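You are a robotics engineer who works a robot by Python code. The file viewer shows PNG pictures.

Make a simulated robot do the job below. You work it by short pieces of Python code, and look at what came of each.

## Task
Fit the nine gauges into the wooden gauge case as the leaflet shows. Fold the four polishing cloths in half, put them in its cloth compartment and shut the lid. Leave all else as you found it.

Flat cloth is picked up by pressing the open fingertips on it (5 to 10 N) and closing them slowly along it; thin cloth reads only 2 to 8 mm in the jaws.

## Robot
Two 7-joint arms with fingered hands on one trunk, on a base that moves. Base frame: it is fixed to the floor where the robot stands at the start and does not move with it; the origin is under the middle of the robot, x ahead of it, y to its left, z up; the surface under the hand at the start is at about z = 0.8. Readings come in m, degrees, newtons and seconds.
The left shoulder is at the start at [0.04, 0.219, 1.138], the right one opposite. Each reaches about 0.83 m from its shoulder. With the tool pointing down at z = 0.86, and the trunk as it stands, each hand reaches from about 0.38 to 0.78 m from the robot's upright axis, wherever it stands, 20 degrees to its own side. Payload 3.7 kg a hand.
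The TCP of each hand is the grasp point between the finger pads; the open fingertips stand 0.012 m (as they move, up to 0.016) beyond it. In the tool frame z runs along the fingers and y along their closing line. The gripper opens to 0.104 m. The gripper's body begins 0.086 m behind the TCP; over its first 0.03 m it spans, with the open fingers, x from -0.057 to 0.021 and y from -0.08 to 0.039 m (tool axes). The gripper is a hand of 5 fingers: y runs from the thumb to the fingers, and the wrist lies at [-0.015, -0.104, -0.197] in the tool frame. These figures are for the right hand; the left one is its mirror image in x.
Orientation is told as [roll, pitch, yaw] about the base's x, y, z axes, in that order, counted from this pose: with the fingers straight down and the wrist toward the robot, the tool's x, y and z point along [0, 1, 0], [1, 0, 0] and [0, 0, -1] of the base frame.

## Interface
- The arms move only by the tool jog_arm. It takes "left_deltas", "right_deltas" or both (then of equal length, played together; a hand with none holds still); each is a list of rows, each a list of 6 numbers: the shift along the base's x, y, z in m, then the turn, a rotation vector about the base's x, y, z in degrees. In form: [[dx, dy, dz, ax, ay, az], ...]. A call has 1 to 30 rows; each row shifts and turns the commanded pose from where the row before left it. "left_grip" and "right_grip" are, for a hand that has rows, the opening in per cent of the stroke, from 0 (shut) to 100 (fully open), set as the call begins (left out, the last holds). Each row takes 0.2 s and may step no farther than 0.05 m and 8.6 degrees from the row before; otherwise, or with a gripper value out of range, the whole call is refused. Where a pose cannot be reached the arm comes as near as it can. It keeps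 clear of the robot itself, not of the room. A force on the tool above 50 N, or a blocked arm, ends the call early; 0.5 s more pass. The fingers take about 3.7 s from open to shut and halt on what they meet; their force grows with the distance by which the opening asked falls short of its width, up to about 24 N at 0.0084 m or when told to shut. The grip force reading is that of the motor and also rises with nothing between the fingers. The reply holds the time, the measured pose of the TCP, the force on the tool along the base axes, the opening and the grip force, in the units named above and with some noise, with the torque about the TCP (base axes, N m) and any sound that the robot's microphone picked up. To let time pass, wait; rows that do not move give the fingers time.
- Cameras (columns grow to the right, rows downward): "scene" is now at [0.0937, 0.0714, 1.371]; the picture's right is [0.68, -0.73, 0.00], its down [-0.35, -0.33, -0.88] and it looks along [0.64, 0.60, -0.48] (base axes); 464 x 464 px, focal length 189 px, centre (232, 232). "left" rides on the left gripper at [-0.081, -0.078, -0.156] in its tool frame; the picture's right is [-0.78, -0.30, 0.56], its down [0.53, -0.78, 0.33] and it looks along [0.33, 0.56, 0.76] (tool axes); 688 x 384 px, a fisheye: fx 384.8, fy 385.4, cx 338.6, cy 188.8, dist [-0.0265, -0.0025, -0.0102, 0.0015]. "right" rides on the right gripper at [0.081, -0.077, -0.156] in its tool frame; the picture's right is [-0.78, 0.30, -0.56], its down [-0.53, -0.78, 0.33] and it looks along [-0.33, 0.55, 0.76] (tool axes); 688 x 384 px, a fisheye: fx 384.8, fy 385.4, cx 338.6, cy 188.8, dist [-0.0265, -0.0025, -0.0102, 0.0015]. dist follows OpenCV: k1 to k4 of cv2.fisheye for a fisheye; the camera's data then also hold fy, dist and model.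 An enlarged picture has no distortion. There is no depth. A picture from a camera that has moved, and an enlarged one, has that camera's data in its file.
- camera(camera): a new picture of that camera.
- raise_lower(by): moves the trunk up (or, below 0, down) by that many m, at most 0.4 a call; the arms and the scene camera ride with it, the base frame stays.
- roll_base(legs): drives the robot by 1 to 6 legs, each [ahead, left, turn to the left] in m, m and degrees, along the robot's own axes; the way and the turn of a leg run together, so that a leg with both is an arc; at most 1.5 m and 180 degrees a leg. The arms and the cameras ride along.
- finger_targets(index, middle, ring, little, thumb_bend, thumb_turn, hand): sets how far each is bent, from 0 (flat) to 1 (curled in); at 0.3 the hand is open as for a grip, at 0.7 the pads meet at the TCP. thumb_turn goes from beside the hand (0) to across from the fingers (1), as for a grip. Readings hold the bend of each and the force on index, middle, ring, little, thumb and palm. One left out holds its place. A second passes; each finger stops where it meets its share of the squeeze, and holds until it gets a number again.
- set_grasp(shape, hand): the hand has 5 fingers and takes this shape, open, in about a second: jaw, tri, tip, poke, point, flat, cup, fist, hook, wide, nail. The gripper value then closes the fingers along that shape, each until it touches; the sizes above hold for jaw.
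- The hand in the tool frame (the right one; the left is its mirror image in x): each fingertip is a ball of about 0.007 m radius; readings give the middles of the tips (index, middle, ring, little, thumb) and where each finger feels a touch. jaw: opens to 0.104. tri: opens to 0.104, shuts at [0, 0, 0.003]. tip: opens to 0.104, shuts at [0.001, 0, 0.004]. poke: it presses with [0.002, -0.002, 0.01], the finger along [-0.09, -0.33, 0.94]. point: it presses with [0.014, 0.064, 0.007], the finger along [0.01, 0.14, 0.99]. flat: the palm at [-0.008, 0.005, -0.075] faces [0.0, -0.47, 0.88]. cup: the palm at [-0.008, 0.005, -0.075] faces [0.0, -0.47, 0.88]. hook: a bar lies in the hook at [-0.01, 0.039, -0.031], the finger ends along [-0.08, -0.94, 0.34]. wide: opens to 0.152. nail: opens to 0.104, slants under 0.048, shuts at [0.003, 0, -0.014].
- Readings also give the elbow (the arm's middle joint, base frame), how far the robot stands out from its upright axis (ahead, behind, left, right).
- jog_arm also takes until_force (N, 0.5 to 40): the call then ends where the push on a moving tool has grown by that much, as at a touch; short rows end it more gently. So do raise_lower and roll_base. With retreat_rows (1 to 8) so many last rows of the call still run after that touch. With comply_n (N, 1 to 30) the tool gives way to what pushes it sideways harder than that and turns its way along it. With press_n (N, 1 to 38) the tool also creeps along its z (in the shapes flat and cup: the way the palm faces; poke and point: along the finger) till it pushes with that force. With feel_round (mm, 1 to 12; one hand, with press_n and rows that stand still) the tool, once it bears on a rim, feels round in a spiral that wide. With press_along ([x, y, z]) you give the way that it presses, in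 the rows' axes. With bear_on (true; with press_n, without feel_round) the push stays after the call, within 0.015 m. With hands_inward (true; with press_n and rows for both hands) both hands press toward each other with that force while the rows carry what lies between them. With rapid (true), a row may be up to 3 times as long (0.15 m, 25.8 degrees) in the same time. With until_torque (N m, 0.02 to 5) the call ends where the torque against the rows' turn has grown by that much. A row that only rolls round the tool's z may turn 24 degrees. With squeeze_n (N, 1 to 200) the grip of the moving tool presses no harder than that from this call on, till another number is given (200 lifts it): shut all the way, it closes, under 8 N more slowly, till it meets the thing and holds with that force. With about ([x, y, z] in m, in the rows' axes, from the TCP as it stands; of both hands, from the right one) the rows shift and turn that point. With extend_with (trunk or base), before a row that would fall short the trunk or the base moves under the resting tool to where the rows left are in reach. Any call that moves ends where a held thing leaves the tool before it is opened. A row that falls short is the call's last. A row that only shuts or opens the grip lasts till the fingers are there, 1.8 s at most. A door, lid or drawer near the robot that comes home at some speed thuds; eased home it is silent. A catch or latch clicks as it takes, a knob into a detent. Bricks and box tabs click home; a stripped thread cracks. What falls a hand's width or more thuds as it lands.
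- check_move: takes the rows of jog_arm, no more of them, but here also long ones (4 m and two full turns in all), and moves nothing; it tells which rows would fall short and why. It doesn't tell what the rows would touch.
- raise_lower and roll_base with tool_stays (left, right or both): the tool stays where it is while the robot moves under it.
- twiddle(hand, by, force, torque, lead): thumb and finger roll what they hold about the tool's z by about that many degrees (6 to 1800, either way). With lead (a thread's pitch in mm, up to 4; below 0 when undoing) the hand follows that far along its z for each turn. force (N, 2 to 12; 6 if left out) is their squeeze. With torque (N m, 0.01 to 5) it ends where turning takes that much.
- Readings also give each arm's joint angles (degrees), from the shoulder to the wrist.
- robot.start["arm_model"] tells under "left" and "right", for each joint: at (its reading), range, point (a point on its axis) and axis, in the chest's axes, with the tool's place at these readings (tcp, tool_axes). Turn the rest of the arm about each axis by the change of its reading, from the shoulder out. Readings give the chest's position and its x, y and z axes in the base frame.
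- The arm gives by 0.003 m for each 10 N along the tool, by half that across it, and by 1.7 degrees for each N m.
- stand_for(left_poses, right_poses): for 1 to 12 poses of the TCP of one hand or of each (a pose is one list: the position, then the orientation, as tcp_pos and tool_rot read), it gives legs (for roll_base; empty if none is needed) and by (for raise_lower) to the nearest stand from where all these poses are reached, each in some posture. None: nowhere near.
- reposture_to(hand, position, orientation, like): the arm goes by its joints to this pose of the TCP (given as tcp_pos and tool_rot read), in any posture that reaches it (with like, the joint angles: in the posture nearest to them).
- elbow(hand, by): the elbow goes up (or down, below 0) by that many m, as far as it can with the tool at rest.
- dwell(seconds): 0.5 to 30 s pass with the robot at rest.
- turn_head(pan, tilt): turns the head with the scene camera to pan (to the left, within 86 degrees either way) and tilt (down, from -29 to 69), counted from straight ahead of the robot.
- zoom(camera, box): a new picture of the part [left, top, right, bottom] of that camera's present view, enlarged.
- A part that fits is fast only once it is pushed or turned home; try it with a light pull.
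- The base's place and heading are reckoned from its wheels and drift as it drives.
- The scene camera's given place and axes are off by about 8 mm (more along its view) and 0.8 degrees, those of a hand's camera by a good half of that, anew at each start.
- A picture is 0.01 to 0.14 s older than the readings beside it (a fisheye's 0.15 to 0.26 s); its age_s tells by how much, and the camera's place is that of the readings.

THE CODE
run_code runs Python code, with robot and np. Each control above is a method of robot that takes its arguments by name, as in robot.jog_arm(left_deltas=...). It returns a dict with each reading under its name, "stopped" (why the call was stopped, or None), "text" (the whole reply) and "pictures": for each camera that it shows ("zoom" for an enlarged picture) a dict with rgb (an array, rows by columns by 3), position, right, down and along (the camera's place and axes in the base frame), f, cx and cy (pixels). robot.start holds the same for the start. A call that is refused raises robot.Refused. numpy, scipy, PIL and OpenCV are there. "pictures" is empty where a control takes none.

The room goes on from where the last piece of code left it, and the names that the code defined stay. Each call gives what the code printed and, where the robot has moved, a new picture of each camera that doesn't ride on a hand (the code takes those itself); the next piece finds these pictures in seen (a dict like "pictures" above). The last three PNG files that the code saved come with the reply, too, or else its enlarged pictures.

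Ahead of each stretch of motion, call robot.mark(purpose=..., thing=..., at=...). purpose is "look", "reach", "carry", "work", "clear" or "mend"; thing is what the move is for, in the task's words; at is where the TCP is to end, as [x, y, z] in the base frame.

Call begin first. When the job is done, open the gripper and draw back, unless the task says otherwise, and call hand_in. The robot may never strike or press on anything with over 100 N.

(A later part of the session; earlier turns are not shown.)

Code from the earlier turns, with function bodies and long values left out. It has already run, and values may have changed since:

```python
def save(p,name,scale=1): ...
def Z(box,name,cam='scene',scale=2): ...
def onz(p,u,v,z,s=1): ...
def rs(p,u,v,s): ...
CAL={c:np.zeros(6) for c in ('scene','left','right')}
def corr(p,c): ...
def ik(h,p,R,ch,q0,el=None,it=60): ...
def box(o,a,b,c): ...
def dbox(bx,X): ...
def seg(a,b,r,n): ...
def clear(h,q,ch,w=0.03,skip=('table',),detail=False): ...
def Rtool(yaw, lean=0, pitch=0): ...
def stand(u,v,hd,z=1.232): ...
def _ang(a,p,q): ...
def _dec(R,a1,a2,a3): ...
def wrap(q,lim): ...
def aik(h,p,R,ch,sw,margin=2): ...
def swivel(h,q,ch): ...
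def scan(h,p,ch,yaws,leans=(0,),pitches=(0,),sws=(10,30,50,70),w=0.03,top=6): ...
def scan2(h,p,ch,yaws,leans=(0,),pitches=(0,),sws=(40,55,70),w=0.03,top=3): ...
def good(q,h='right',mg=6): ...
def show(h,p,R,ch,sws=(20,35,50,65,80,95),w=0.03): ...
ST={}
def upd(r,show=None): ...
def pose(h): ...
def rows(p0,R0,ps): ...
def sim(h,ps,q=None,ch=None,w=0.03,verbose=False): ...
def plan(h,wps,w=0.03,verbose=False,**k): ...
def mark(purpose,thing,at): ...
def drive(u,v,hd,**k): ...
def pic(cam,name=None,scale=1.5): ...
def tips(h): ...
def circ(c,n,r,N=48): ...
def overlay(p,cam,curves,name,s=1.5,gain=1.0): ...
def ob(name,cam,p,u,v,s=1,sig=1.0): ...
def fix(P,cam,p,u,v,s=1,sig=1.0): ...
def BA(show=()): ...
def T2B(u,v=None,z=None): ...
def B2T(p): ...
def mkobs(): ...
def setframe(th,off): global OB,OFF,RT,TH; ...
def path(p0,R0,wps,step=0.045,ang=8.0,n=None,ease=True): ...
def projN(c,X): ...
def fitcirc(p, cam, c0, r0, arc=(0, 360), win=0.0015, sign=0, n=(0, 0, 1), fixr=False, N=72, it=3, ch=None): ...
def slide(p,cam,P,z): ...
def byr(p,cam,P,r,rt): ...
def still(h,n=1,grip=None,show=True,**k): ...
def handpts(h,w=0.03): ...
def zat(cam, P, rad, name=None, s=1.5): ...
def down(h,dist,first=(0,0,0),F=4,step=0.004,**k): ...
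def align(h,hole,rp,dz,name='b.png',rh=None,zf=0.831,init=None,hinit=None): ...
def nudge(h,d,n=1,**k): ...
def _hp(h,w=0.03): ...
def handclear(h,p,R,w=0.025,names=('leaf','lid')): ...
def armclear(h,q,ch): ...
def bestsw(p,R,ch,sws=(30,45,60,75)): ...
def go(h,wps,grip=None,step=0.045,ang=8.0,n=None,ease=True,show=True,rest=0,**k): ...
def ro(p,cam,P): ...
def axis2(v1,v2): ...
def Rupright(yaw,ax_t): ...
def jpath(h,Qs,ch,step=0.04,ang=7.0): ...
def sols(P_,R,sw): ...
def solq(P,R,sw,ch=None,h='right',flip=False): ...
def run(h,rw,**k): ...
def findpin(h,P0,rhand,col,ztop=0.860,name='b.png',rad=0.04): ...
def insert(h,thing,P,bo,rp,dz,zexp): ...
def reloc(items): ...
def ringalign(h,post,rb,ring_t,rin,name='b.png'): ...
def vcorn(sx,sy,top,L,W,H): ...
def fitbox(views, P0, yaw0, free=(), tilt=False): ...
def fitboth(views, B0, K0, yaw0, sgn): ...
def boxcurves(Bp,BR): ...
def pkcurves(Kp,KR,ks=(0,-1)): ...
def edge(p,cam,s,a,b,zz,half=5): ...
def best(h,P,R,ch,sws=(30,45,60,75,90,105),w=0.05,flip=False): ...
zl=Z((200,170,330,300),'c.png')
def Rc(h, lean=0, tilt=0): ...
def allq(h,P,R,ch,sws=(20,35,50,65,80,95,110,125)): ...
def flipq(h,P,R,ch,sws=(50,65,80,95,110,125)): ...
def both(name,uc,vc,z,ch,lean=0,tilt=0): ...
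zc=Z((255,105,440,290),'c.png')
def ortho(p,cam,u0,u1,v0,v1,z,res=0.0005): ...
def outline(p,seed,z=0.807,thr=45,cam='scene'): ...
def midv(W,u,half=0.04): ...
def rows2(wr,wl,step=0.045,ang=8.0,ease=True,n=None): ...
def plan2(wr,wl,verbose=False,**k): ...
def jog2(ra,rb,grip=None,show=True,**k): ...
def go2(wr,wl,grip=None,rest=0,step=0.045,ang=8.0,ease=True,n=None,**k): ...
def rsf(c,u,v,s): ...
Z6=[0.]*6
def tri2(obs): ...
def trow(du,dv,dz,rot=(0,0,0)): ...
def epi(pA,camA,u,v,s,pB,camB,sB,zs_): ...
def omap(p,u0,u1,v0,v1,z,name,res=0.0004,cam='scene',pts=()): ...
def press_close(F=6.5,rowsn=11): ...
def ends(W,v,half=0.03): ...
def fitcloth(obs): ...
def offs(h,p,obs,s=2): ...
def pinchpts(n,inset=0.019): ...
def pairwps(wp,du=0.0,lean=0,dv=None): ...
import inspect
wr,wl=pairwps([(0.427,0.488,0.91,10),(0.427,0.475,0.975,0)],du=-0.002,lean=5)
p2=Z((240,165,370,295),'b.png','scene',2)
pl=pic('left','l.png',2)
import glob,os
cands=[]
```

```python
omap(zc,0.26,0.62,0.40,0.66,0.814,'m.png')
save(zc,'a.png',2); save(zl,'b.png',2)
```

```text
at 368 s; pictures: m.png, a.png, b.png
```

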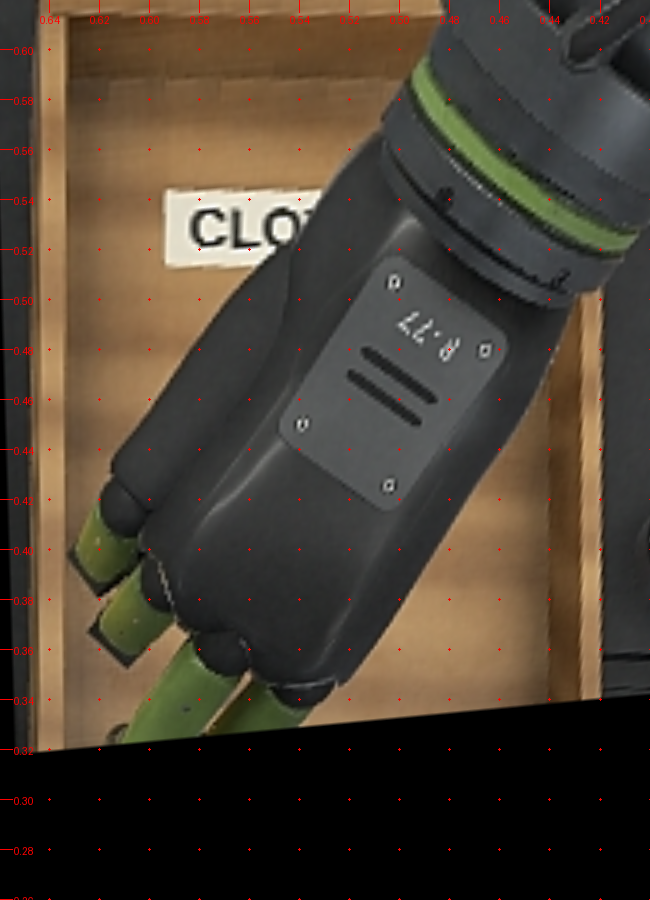

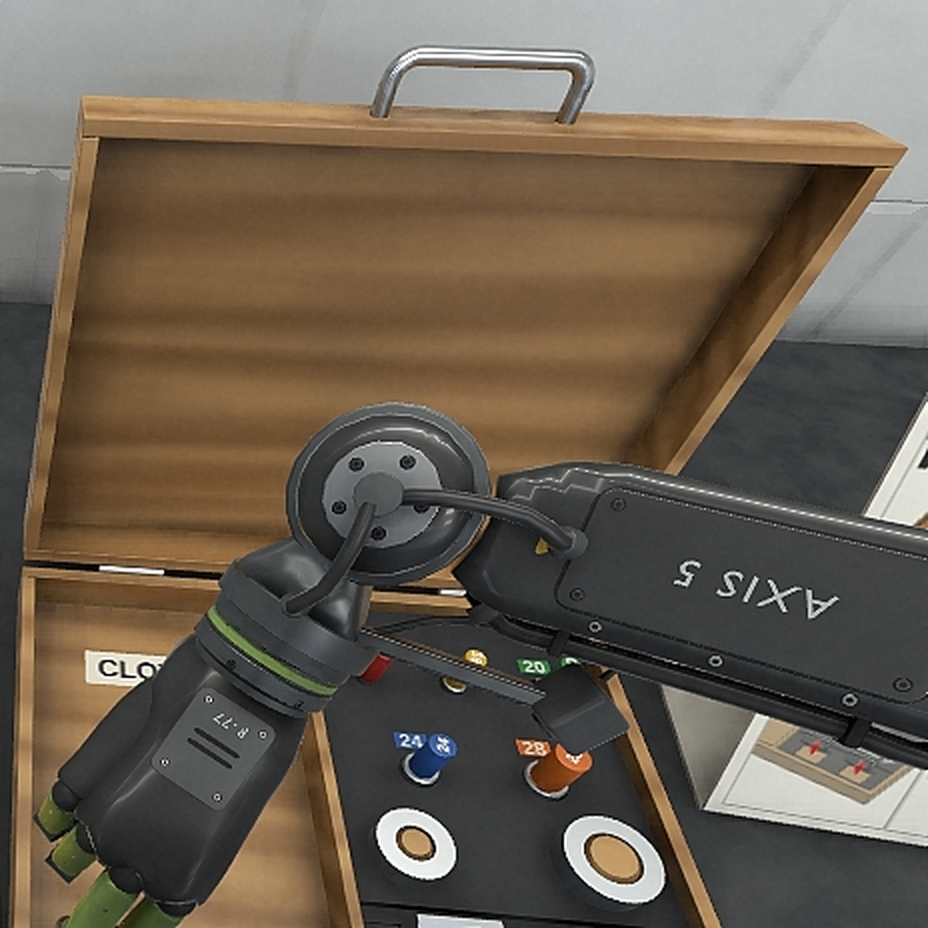

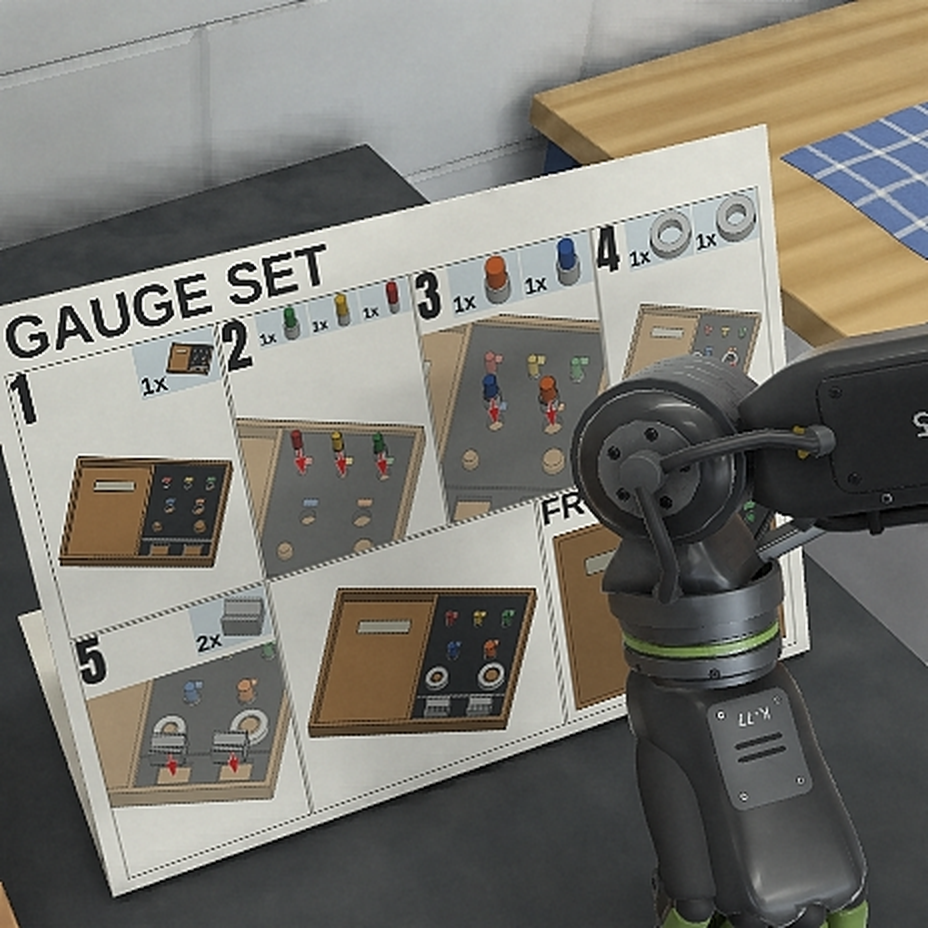

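```python
P,R=pose('left')
for n,a,b in [('tip',(722,490),(503,305)),('dip',(707,438),(540,302)),('pip',(634,370),(597,273)),('thumbIP',(672,503),(519,265)),('fold',(720,415),(532,365)),('topfar',(931,737),(271,370))]:
    X,e=tri2([(pl,'left',*a,2),(p2,'scene',*b,2)])
    print(n,X.round(4),e,'tool',(R.T@(T2B(X)-P)).round(4))
print([B2T(np.array(t)).round(4).tolist() for t in ST['left_fingertips']])
print([(R.T@(np.array(t)-P)).round(4).tolist() for t in ST['left_fingertips']])
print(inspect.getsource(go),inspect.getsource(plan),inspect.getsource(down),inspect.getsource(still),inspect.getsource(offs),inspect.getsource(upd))
```

```text
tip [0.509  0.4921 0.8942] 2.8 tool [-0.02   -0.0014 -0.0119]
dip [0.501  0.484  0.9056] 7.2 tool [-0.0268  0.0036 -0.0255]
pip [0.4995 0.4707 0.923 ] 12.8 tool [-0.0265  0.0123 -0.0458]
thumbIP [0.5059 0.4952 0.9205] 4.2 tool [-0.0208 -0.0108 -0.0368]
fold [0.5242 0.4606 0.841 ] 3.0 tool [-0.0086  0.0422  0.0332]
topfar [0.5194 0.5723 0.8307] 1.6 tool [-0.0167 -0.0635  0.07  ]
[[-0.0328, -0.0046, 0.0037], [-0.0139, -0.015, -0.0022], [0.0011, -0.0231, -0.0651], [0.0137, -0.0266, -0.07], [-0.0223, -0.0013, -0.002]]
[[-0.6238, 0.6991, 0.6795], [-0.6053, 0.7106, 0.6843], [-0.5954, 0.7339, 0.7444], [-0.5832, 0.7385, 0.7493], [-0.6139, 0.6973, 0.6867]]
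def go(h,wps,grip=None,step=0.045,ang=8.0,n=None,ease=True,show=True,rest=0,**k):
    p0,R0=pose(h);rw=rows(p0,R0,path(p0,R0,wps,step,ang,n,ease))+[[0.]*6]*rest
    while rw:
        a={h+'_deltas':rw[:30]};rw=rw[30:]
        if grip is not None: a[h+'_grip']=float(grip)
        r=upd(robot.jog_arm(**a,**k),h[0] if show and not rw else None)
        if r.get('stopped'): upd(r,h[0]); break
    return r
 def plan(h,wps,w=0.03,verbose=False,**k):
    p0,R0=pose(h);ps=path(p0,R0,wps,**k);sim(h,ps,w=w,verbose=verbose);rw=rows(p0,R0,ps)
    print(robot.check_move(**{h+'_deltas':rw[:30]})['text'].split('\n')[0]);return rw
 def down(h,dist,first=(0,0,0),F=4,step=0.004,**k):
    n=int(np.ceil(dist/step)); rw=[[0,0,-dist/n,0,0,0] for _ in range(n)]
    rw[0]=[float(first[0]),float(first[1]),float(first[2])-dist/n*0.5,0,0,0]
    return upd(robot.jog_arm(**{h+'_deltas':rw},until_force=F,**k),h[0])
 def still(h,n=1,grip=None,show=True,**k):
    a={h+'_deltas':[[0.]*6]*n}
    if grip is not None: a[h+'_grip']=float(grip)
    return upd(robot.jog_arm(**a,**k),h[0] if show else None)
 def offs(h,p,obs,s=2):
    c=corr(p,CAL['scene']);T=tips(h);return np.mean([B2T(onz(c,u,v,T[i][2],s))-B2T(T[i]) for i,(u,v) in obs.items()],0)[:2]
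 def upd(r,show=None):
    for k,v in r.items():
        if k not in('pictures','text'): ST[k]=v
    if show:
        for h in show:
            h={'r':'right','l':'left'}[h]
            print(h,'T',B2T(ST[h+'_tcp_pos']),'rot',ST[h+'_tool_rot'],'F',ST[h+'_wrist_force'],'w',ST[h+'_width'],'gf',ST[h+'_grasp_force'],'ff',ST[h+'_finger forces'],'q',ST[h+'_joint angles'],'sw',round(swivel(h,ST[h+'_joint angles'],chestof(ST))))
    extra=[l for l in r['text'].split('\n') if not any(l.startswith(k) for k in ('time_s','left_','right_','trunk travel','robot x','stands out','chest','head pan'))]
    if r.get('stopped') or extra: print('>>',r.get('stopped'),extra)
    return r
at 368 s; pictures: none, as the robot has not moved
```

```python
print(ST['left_fingertips'])
for cam,p_,obs in (('left',pl,[('tip',(722,490),0),('dip',(707,438),0.009),('pip',(634,370),0.010),('back',(655,360),0.004),('mcp',(440,300),0.01)]),('scene',p2,[('tip',(503,305),0),('dip',(540,302),0.009),('pip',(597,273),0.010),('mcp',(690,200),0.01)])):
    c=corr(p_,CAL[cam])
    for n,a,dx in obs:
        o,d=rs(c,*a,2);o=R.T@(o-P);d=R.T@d
        x0=ST['left_fingertips'][0][0]-dx
        print(cam,n,(o+d*(x0-o[0])/d[0]).round(4))
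```

```text
[[-0.0114, 0.0079, 0.0037], [0.0089, 0.0008, -0.0022], [0.0251, -0.0047, -0.0651], [0.0381, -0.0061, -0.07], [-0.0016, 0.0129, -0.002]]
left tip [-0.0114  0.0082  0.008 ]
left dip [-0.0204  0.0117 -0.0104]
left pip [-0.0214  0.0194 -0.0349]
left back [-0.0154  0.0372 -0.0107]
left mcp [-0.0214  0.0097 -0.0869]
scene tip [-0.0114  0.0067 -0.0025]
scene dip [-0.0204  0.0119 -0.0189]
scene pip [-0.0214  0.0204 -0.043 ]
scene mcp [-0.0214  0.0255 -0.089 ]
at 368 s; pictures: none, as the robot has not moved
```

```python
c=corr(pl,CAL['left'])
for n,a,z in [('fold',(720,415),0.825),('fold2',(790,340),0.827),('fold3',(880,262),0.83),('topfar',(931,737),0.82),('label',(768,496),0.813),('divtop1',(660,357),0.843),('divtop2',(900,172),0.843),('divfloor',(745,392),0.813),('redtop',(586,206),0.868)]:
    print(n,B2T(onz(c,*a,z,2)).round(4))
omap(pl,0.42,0.60,0.40,0.60,0.825,'m.png',res=0.00025,cam='left')
```

```text
fold [0.5312 0.4559 0.825 ]
fold2 [0.4988 0.4506 0.827 ]
fold3 [0.4631 0.4493 0.83  ]
topfar [0.5233 0.5744 0.82  ]
label [0.5353 0.4834 0.813 ]
divtop1 [0.5315 0.4359 0.843 ]
divtop2 [0.4426 0.437  0.843 ]
divfloor [0.5248 0.4506 0.813 ]
redtop [0.5178 0.3947 0.868 ]
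at 368 s; pictures: m.png
```

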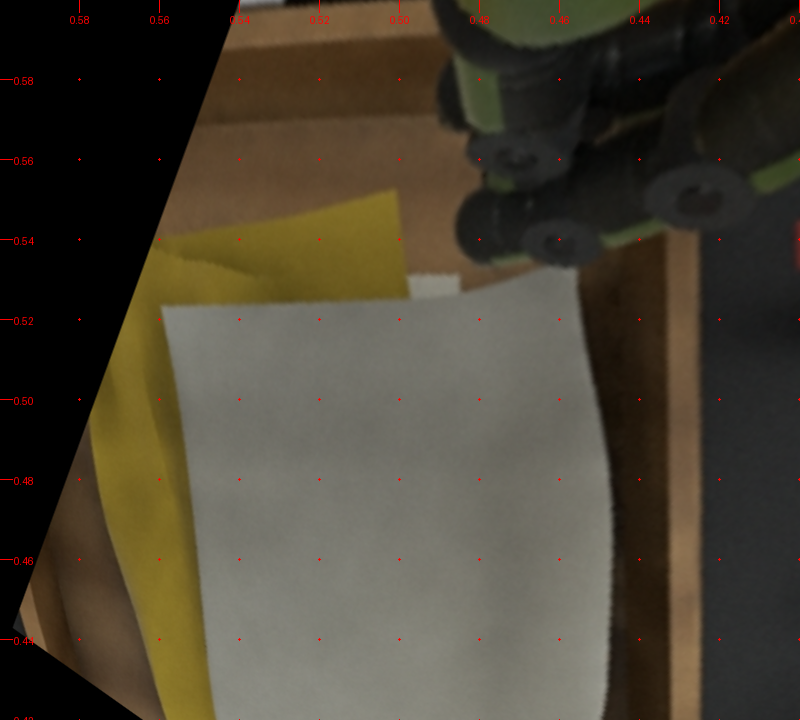

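```python
mark('mend','white polishing cloth',T2B(0.512,0.465,0.824))
Rl=Rc('left',5,-3)
go('left',[(T2B(0.516,0.472,0.862),Rc('left',5,2)),(T2B(0.512,0.4655,0.84),Rl)],grip=15,step=0.015,ang=5,rest=1)
print([B2T(t).round(4).tolist() for t in tips('left')], ST['left_fingertips'])
pl=pic('left','l.png',2)
p2=zat('scene',T2B(0.51,0.47,0.83),0.06,'b.png',2)
```

```text
left T [0.5127 0.466  0.8392] rot [5.1, -3.0, -80.5] F [-0.3, -0.5, 1.4] w 0.0145 gf 0.1 ff [0.0, 0.0, 0.0, 0.0, 0.0, 0.1] q [61.8, 15.3, -60.8, 77.9, 67.7, -63.3, -22.4] sw 122
>> None ["left joints allow a turn about the tool's z of: [60.0, -120.0]"]
[[0.504, 0.4519, 0.8351], [0.5217, 0.4504, 0.8369], [0.532, 0.476, 0.897], [0.5428, 0.4779, 0.9034], [0.5127, 0.4813, 0.8354]] [[-0.0091, 0.0139, 0.004], [0.0087, 0.0154, 0.0039], [0.0244, -0.007, -0.0563], [0.0357, -0.0086, -0.0618], [-0.0003, -0.0155, 0.003]]
at 370 s; pictures: scene, l.png, b.png
```

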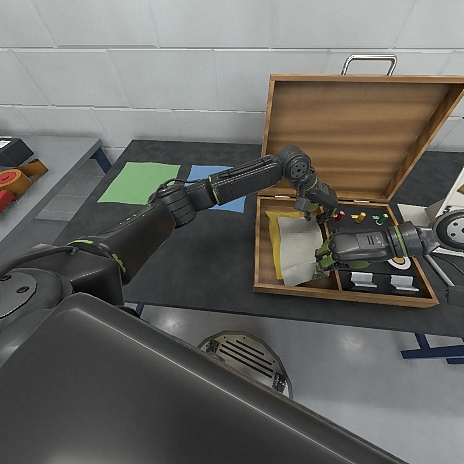

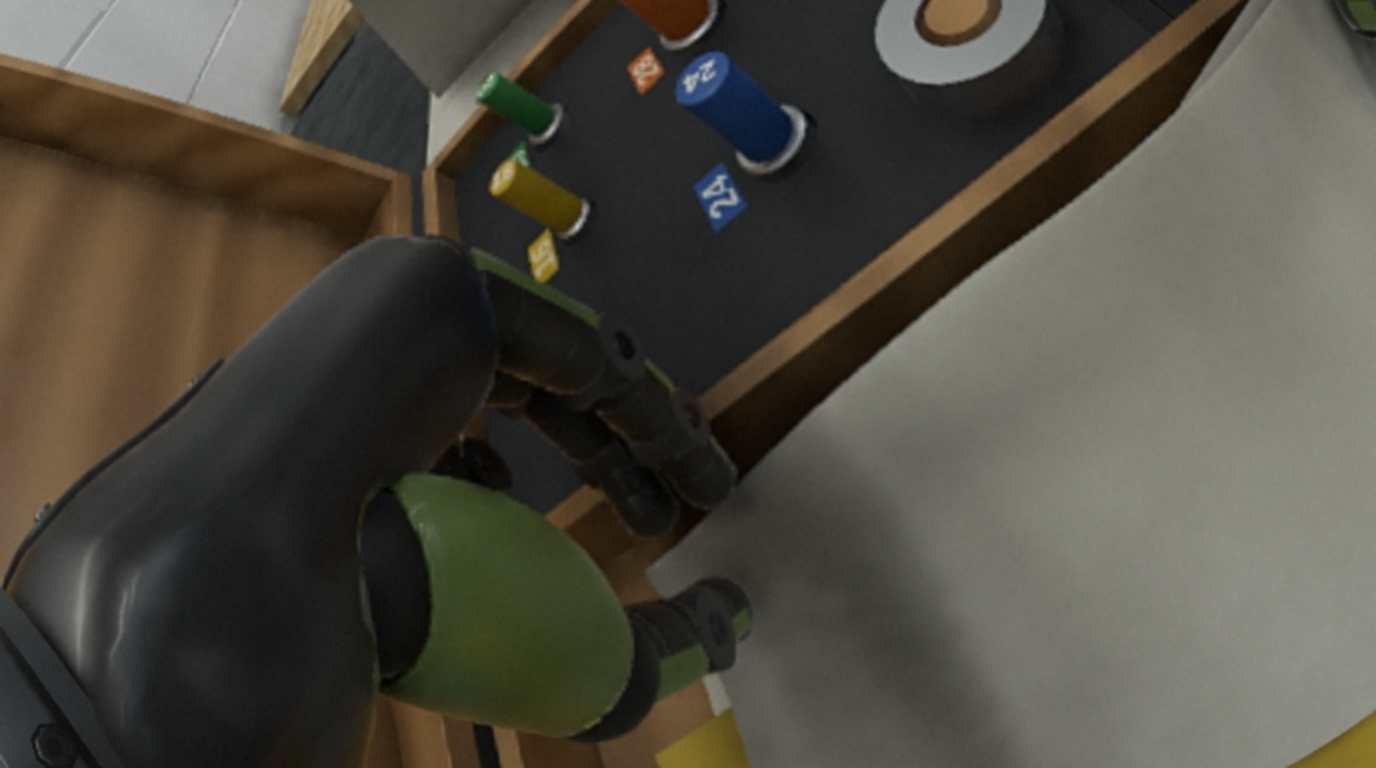

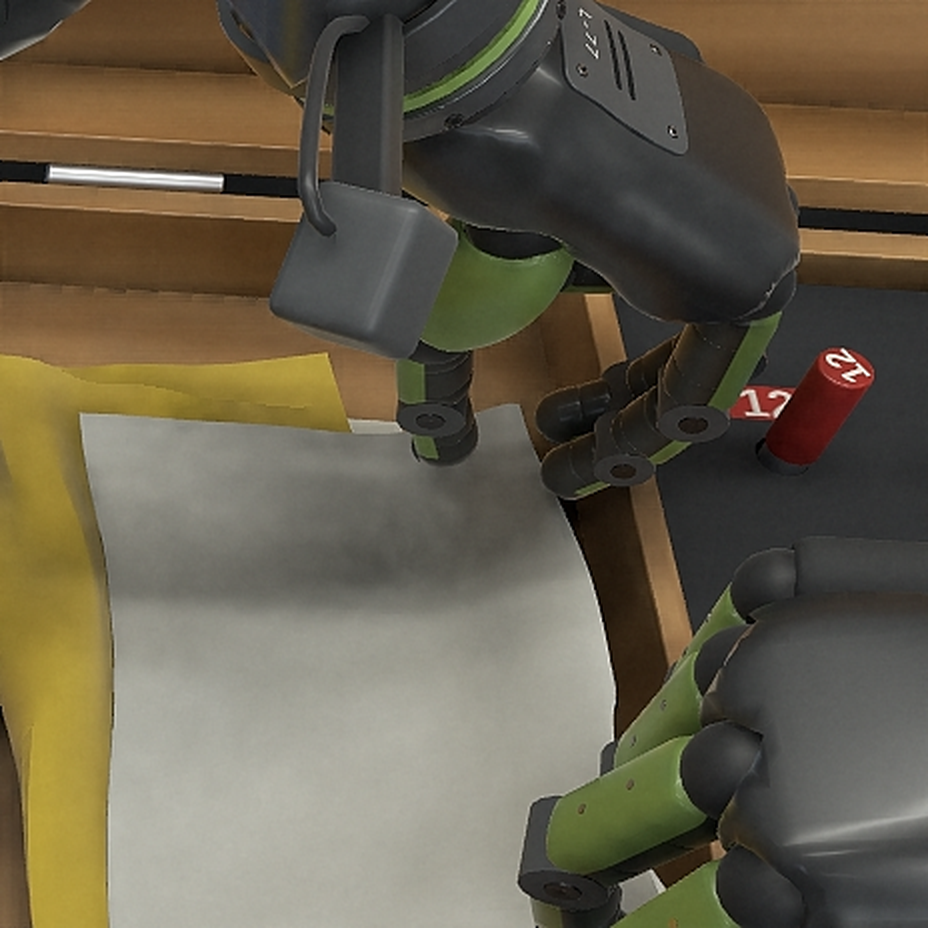

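```python
mark('mend','white polishing cloth',T2B(0.507,0.466,0.824))
r=upd(robot.jog_arm(left_deltas=[trow(-0.005,0,-0.002),trow(-0.001,0,-0.006),trow(0,0,-0.004)]),'l')
r=still('left',4,press_n=6)
print(r.get('left_touch'))
if ST['left_wrist_force'][2]<4.5: r=still('left',2,press_n=6)
r=still('left',7,grip=0,press_n=6)
print(ST['left_fingertips'],r.get('left_touch'))
pl=pic('left','l.png',2)
p2=zat('scene',T2B(0.51,0.47,0.83),0.06,'b.png',2)
```

```text
left T [0.5072 0.4653 0.8331] rot [5.4, -3.7, -80.5] F [-0.5, 1.1, 9.4] w 0.0149 gf 0.0 ff [0.1, 7.9, 0.0, 0.0, 0.0, 0.0] q [60.6, 15.5, -61.0, 79.0, 66.7, -62.1, -21.9] sw 123
>> None ["left joints allow a turn about the tool's z of: [60.0, -80.0]"]
left T [0.5075 0.4664 0.8337] rot [5.3, -3.4, -80.3] F [0.6, 1.7, 6.5] w 0.0142 gf 0.0 ff [0.1, 5.7, 0.1, 0.0, 0.0, 0.0] q [60.7, 15.6, -60.9, 79.2, 66.6, -62.5, -21.5] sw 123
>> None ["left joints allow a turn about the tool's z of: [60.0, -80.0]"]
[None, [0.0079, 0.0284, 0.0019], None, None, None]
left T [0.507  0.4659 0.8235] rot [5.1, -2.9, -80.5] F [0.0, -0.6, 1.6] w 0.0 gf 23.8 ff [0.0, 0.0, 0.0, 0.1, 0.1, 0.1] q [60.1, 15.3, -61.3, 78.3, 66.4, -62.0, -22.2] sw 123
>> None ["left joints allow a turn about the tool's z of: [60.0, -80.0]"]
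[[-0.0079, 0.0049, 0.0042], [0.0097, 0.0027, 0.0031], [0.0249, -0.0047, -0.0652], [0.0373, -0.006, -0.0701], [0.0011, 0.0012, 0.0015]] None
at 375 s; pictures: scene, l.png, b.png
```

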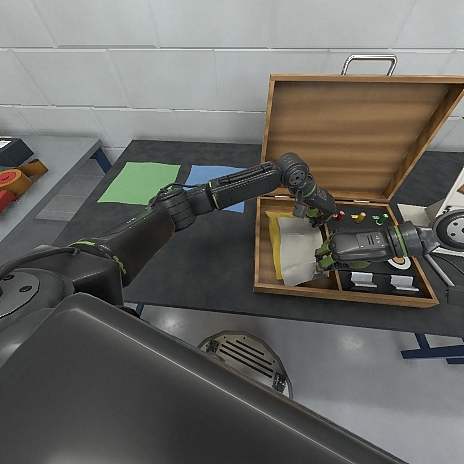

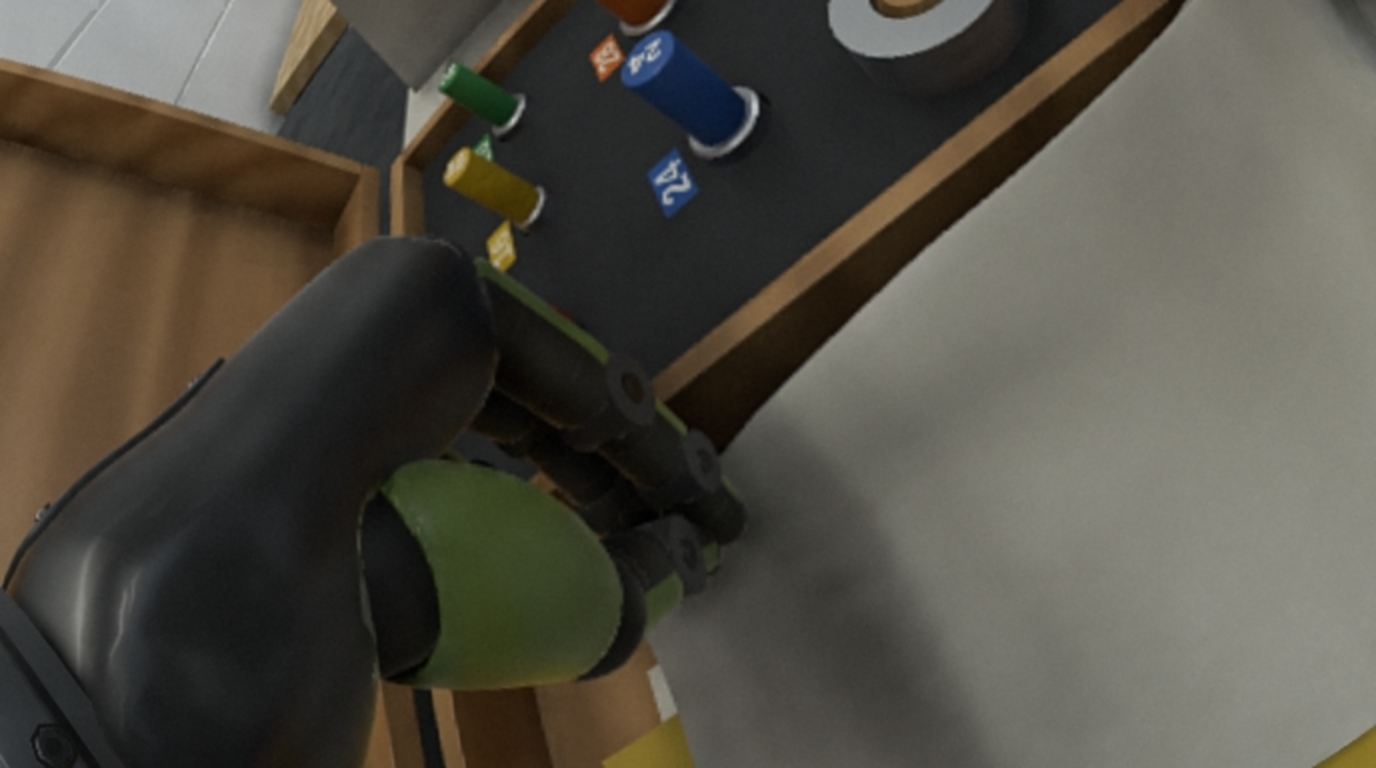

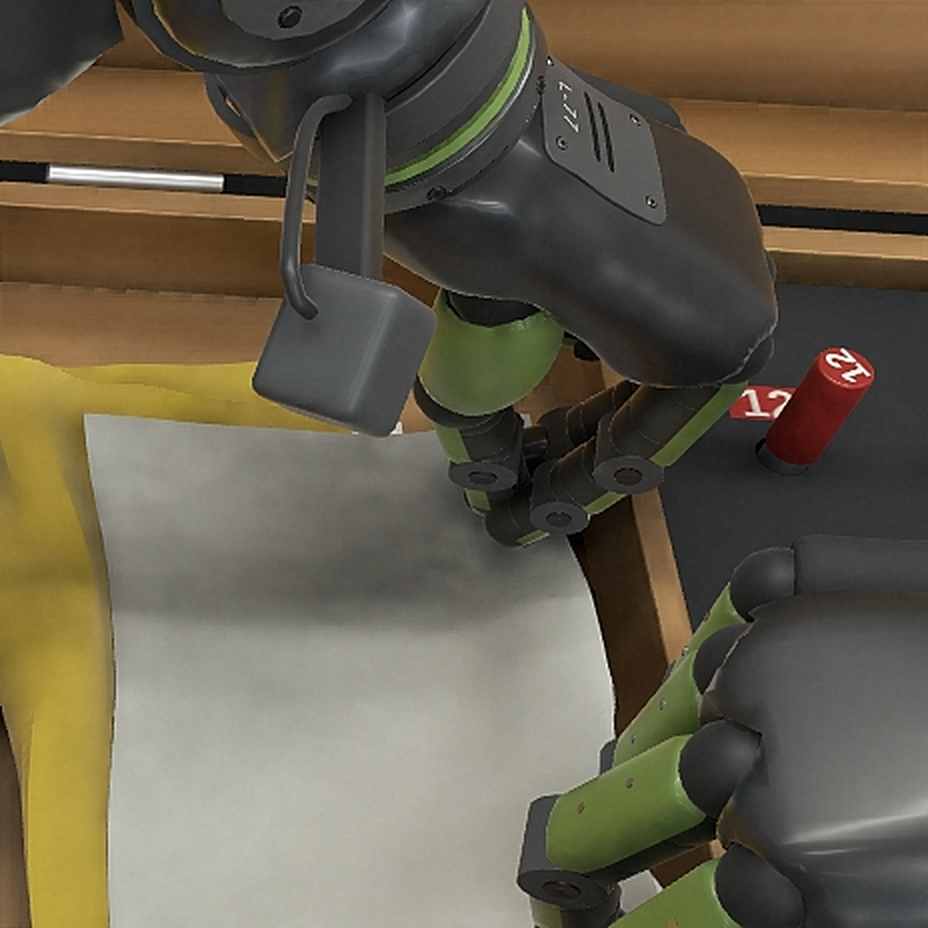

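```python
mark('mend','white polishing cloth',T2B(0.507,0.506,0.824))
r=upd(robot.jog_arm(left_deltas=[Z6,Z6]+[trow(0,0.008,0)]*5,press_n=4),'l')
print(r.get('left_touch'))
pl=pic('left','l.png',2)
p2=zat('scene',T2B(0.47,0.52,0.83),0.11,'b.png',2)
```

```text
left T [0.5076 0.5056 0.8194] rot [5.2, -3.0, -80.5] F [0.0, -0.5, 2.3] w 0.0 gf 24.0 ff [0.1, 0.1, 0.0, 0.0, 0.0, 0.0] q [57.5, 21.8, -60.0, 84.8, 67.7, -62.4, -22.9] sw 122
>> None ["left joints allow a turn about the tool's z of: [80.0, -100.0]"]
None
at 377 s; pictures: scene, l.png, b.png
```

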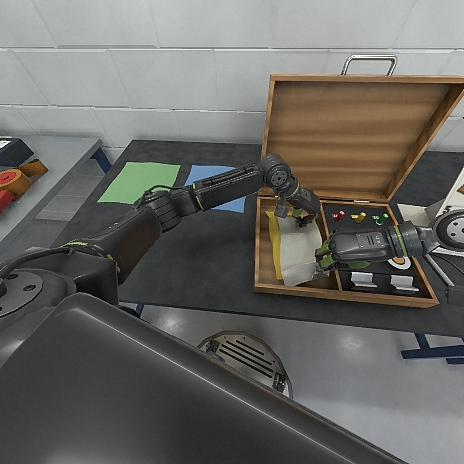

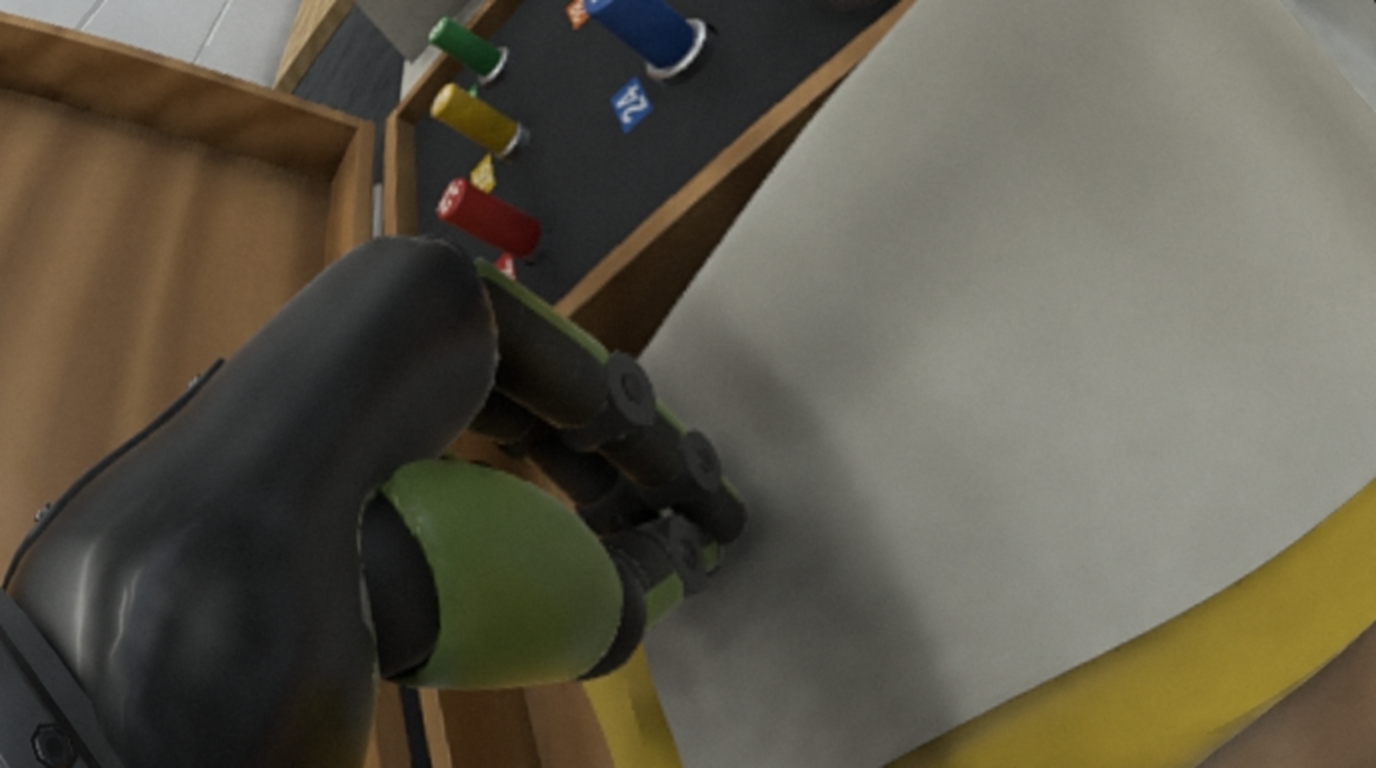

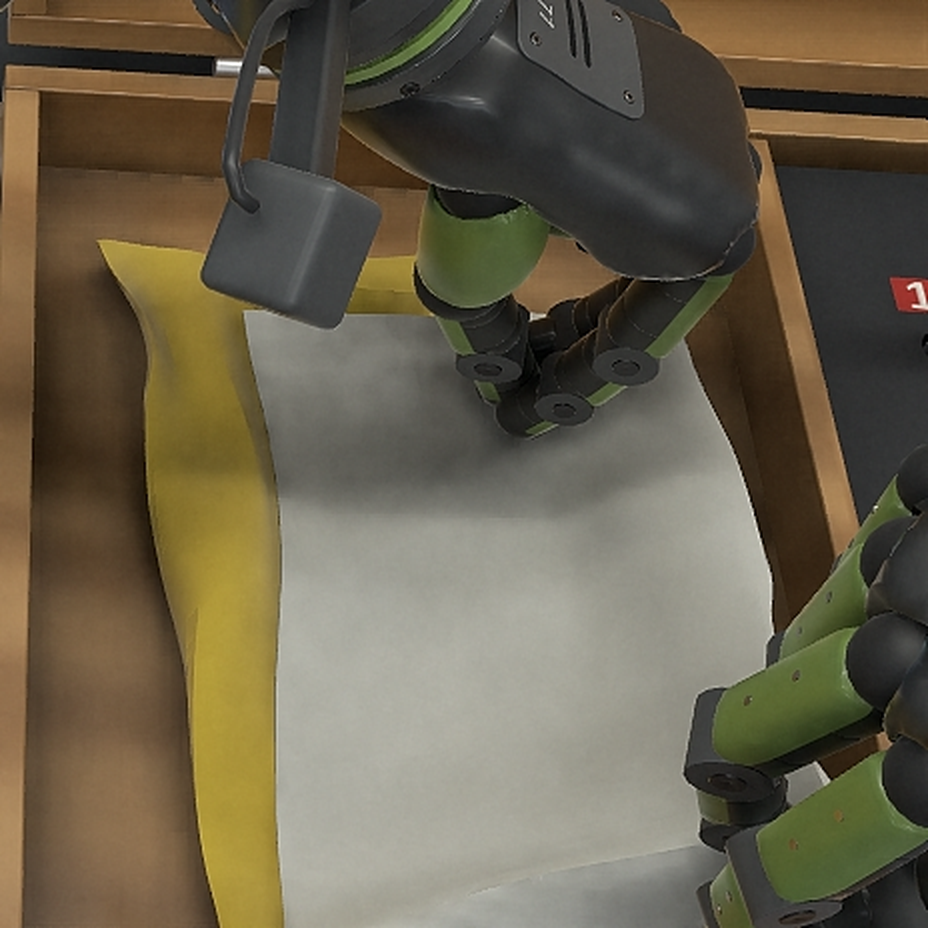

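```python
mark('mend','white polishing cloth',T2B(0.507,0.545,0.82))
r=still('left',3,press_n=5.5)
print(r.get('left_touch'),ST['left_fingertips'])
if ST['left_wrist_force'][2]>4:
    r=upd(robot.jog_arm(left_deltas=[trow(0,0.008,0)]*5,press_n=5.5),'l')
    print(r.get('left_touch'))
pl=pic('left','l.png',2)
p2=zat('scene',T2B(0.47,0.52,0.83),0.11,'b.png',2)
```

```text
left T [0.5078 0.5048 0.8186] rot [5.2, -3.1, -80.5] F [-0.5, -0.4, 4.5] w 0.0 gf 23.3 ff [0.1, 0.1, 0.0, 0.0, 0.1, 0.0] q [57.4, 21.7, -60.0, 84.6, 67.7, -62.2, -23.1] sw 122
>> None ["left joints allow a turn about the tool's z of: [80.0, -90.0]"]
None [[-0.0079, 0.0049, 0.0042], [0.0097, 0.0027, 0.0031], [0.0249, -0.0047, -0.0652], [0.0378, -0.0066, -0.0708], [0.0011, 0.0012, 0.0015]]
left T [0.5078 0.544  0.8184] rot [5.4, -3.3, -80.5] F [0.3, -2.5, 6.1] w 0.0 gf 23.4 ff [0.1, 0.0, 0.0, 0.1, 0.0, 0.0] q [55.2, 28.1, -58.4, 90.4, 69.6, -62.5, -24.3] sw 120
>> None ["left joints allow a turn about the tool's z of: [140.0, -120.0]"]
None
at 379 s; pictures: scene, l.png, b.png
```

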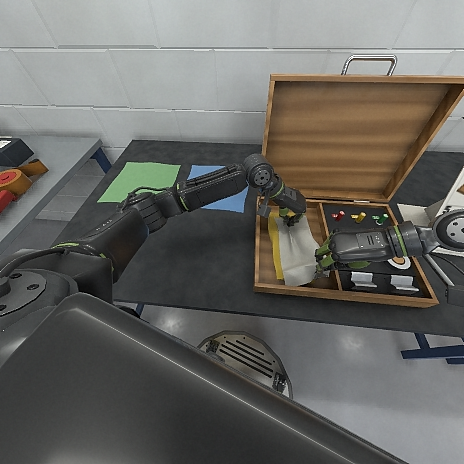

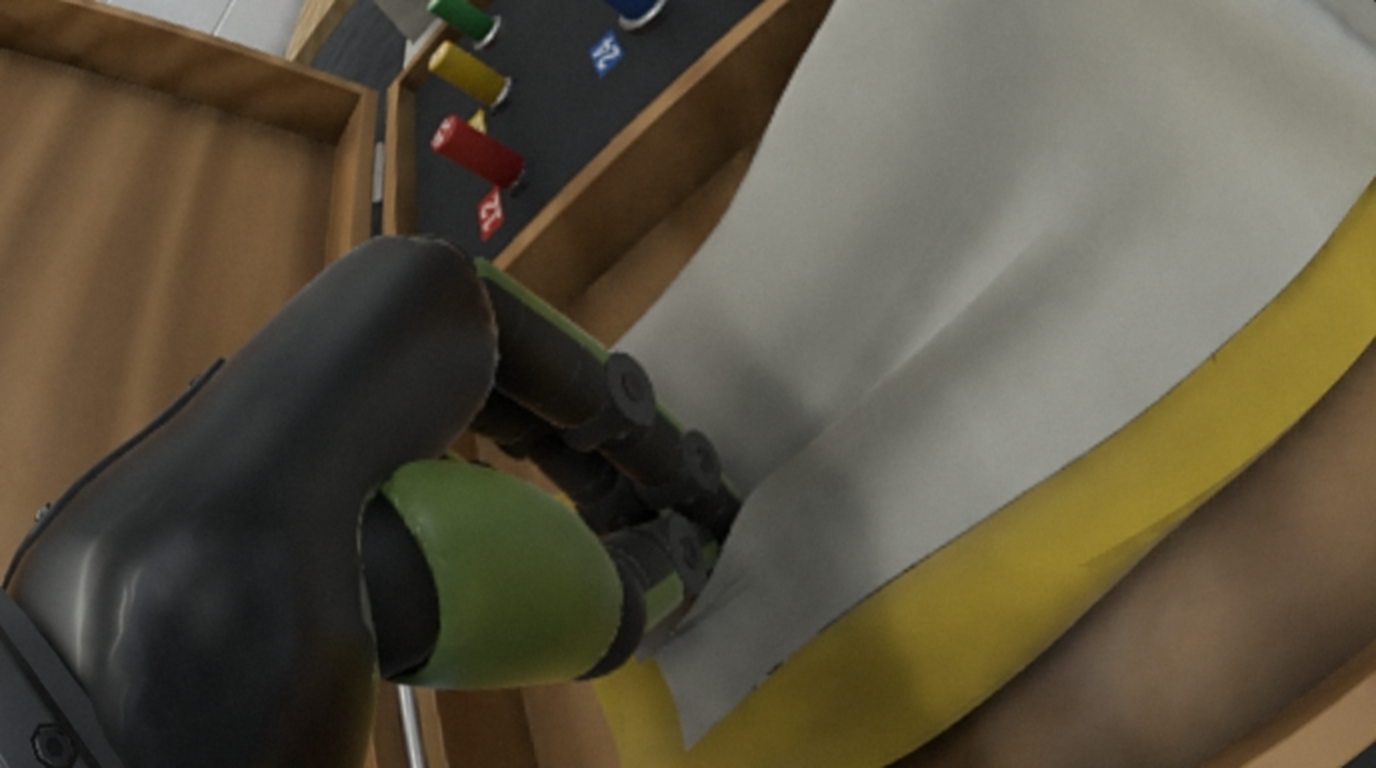

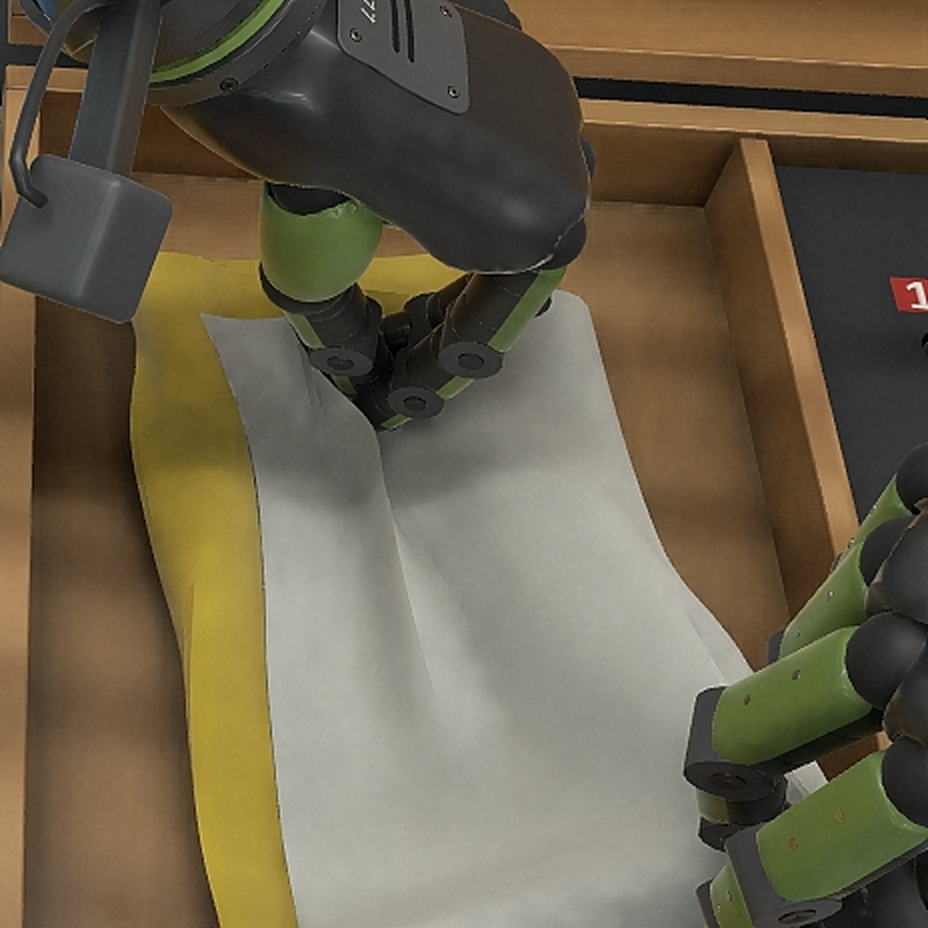

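```python
c=corr(p2,CAL['scene'])
for n,a,z in [('foldfar',(582,297),0.825),('fold2',(610,400),0.825),('fold3',(640,490),0.825),('topfar',(202,314),0.82),('idx',(385,410),0.8146)]:
    print(n,B2T(onz(c,*a,z,2)).round(4))
print(B2T(tips('left')[0]))
mark('mend','white polishing cloth',T2B(0.51,0.49,0.835))
Rl=Rc('left',5,0)
go('left',[(T2B(0.508,0.540,0.842),Rl),(T2B(0.509,0.515,0.848),Rl),(T2B(0.51,0.489,0.838),Rl)],grip=26,step=0.016,ang=5,rest=1)
print([B2T(t).round(4).tolist() for t in tips('left')])
pl=pic('left','l.png',2)
p2=zat('scene',T2B(0.47,0.52,0.83),0.11,'b.png',2)
```

```text
foldfar [0.5365 0.4801 0.825 ]
fold2 [0.5005 0.4773 0.825 ]
fold3 [0.4711 0.4736 0.825 ]
topfar [0.5258 0.5842 0.82  ]
idx [0.5002 0.5345 0.8146]
[0.5003 0.5388 0.8138]
left T [0.51   0.4908 0.8356] rot [4.6, 0.3, -80.6] F [-0.3, -0.5, 1.7] w 0.0281 gf 0.0 ff [0.0, 0.0, 0.1, 0.0, 0.0, 0.0] q [61.5, 17.6, -60.6, 80.6, 67.6, -67.1, -21.6] sw 122
>> None ["left joints allow a turn about the tool's z of: [70.0, -120.0]"]
[[0.5015, 0.4713, 0.8307], [0.5192, 0.4711, 0.832], [0.5308, 0.4976, 0.8922], [0.5415, 0.4984, 0.9002], [0.5113, 0.5135, 0.8324]]
at 381 s; pictures: scene, l.png, b.png
```

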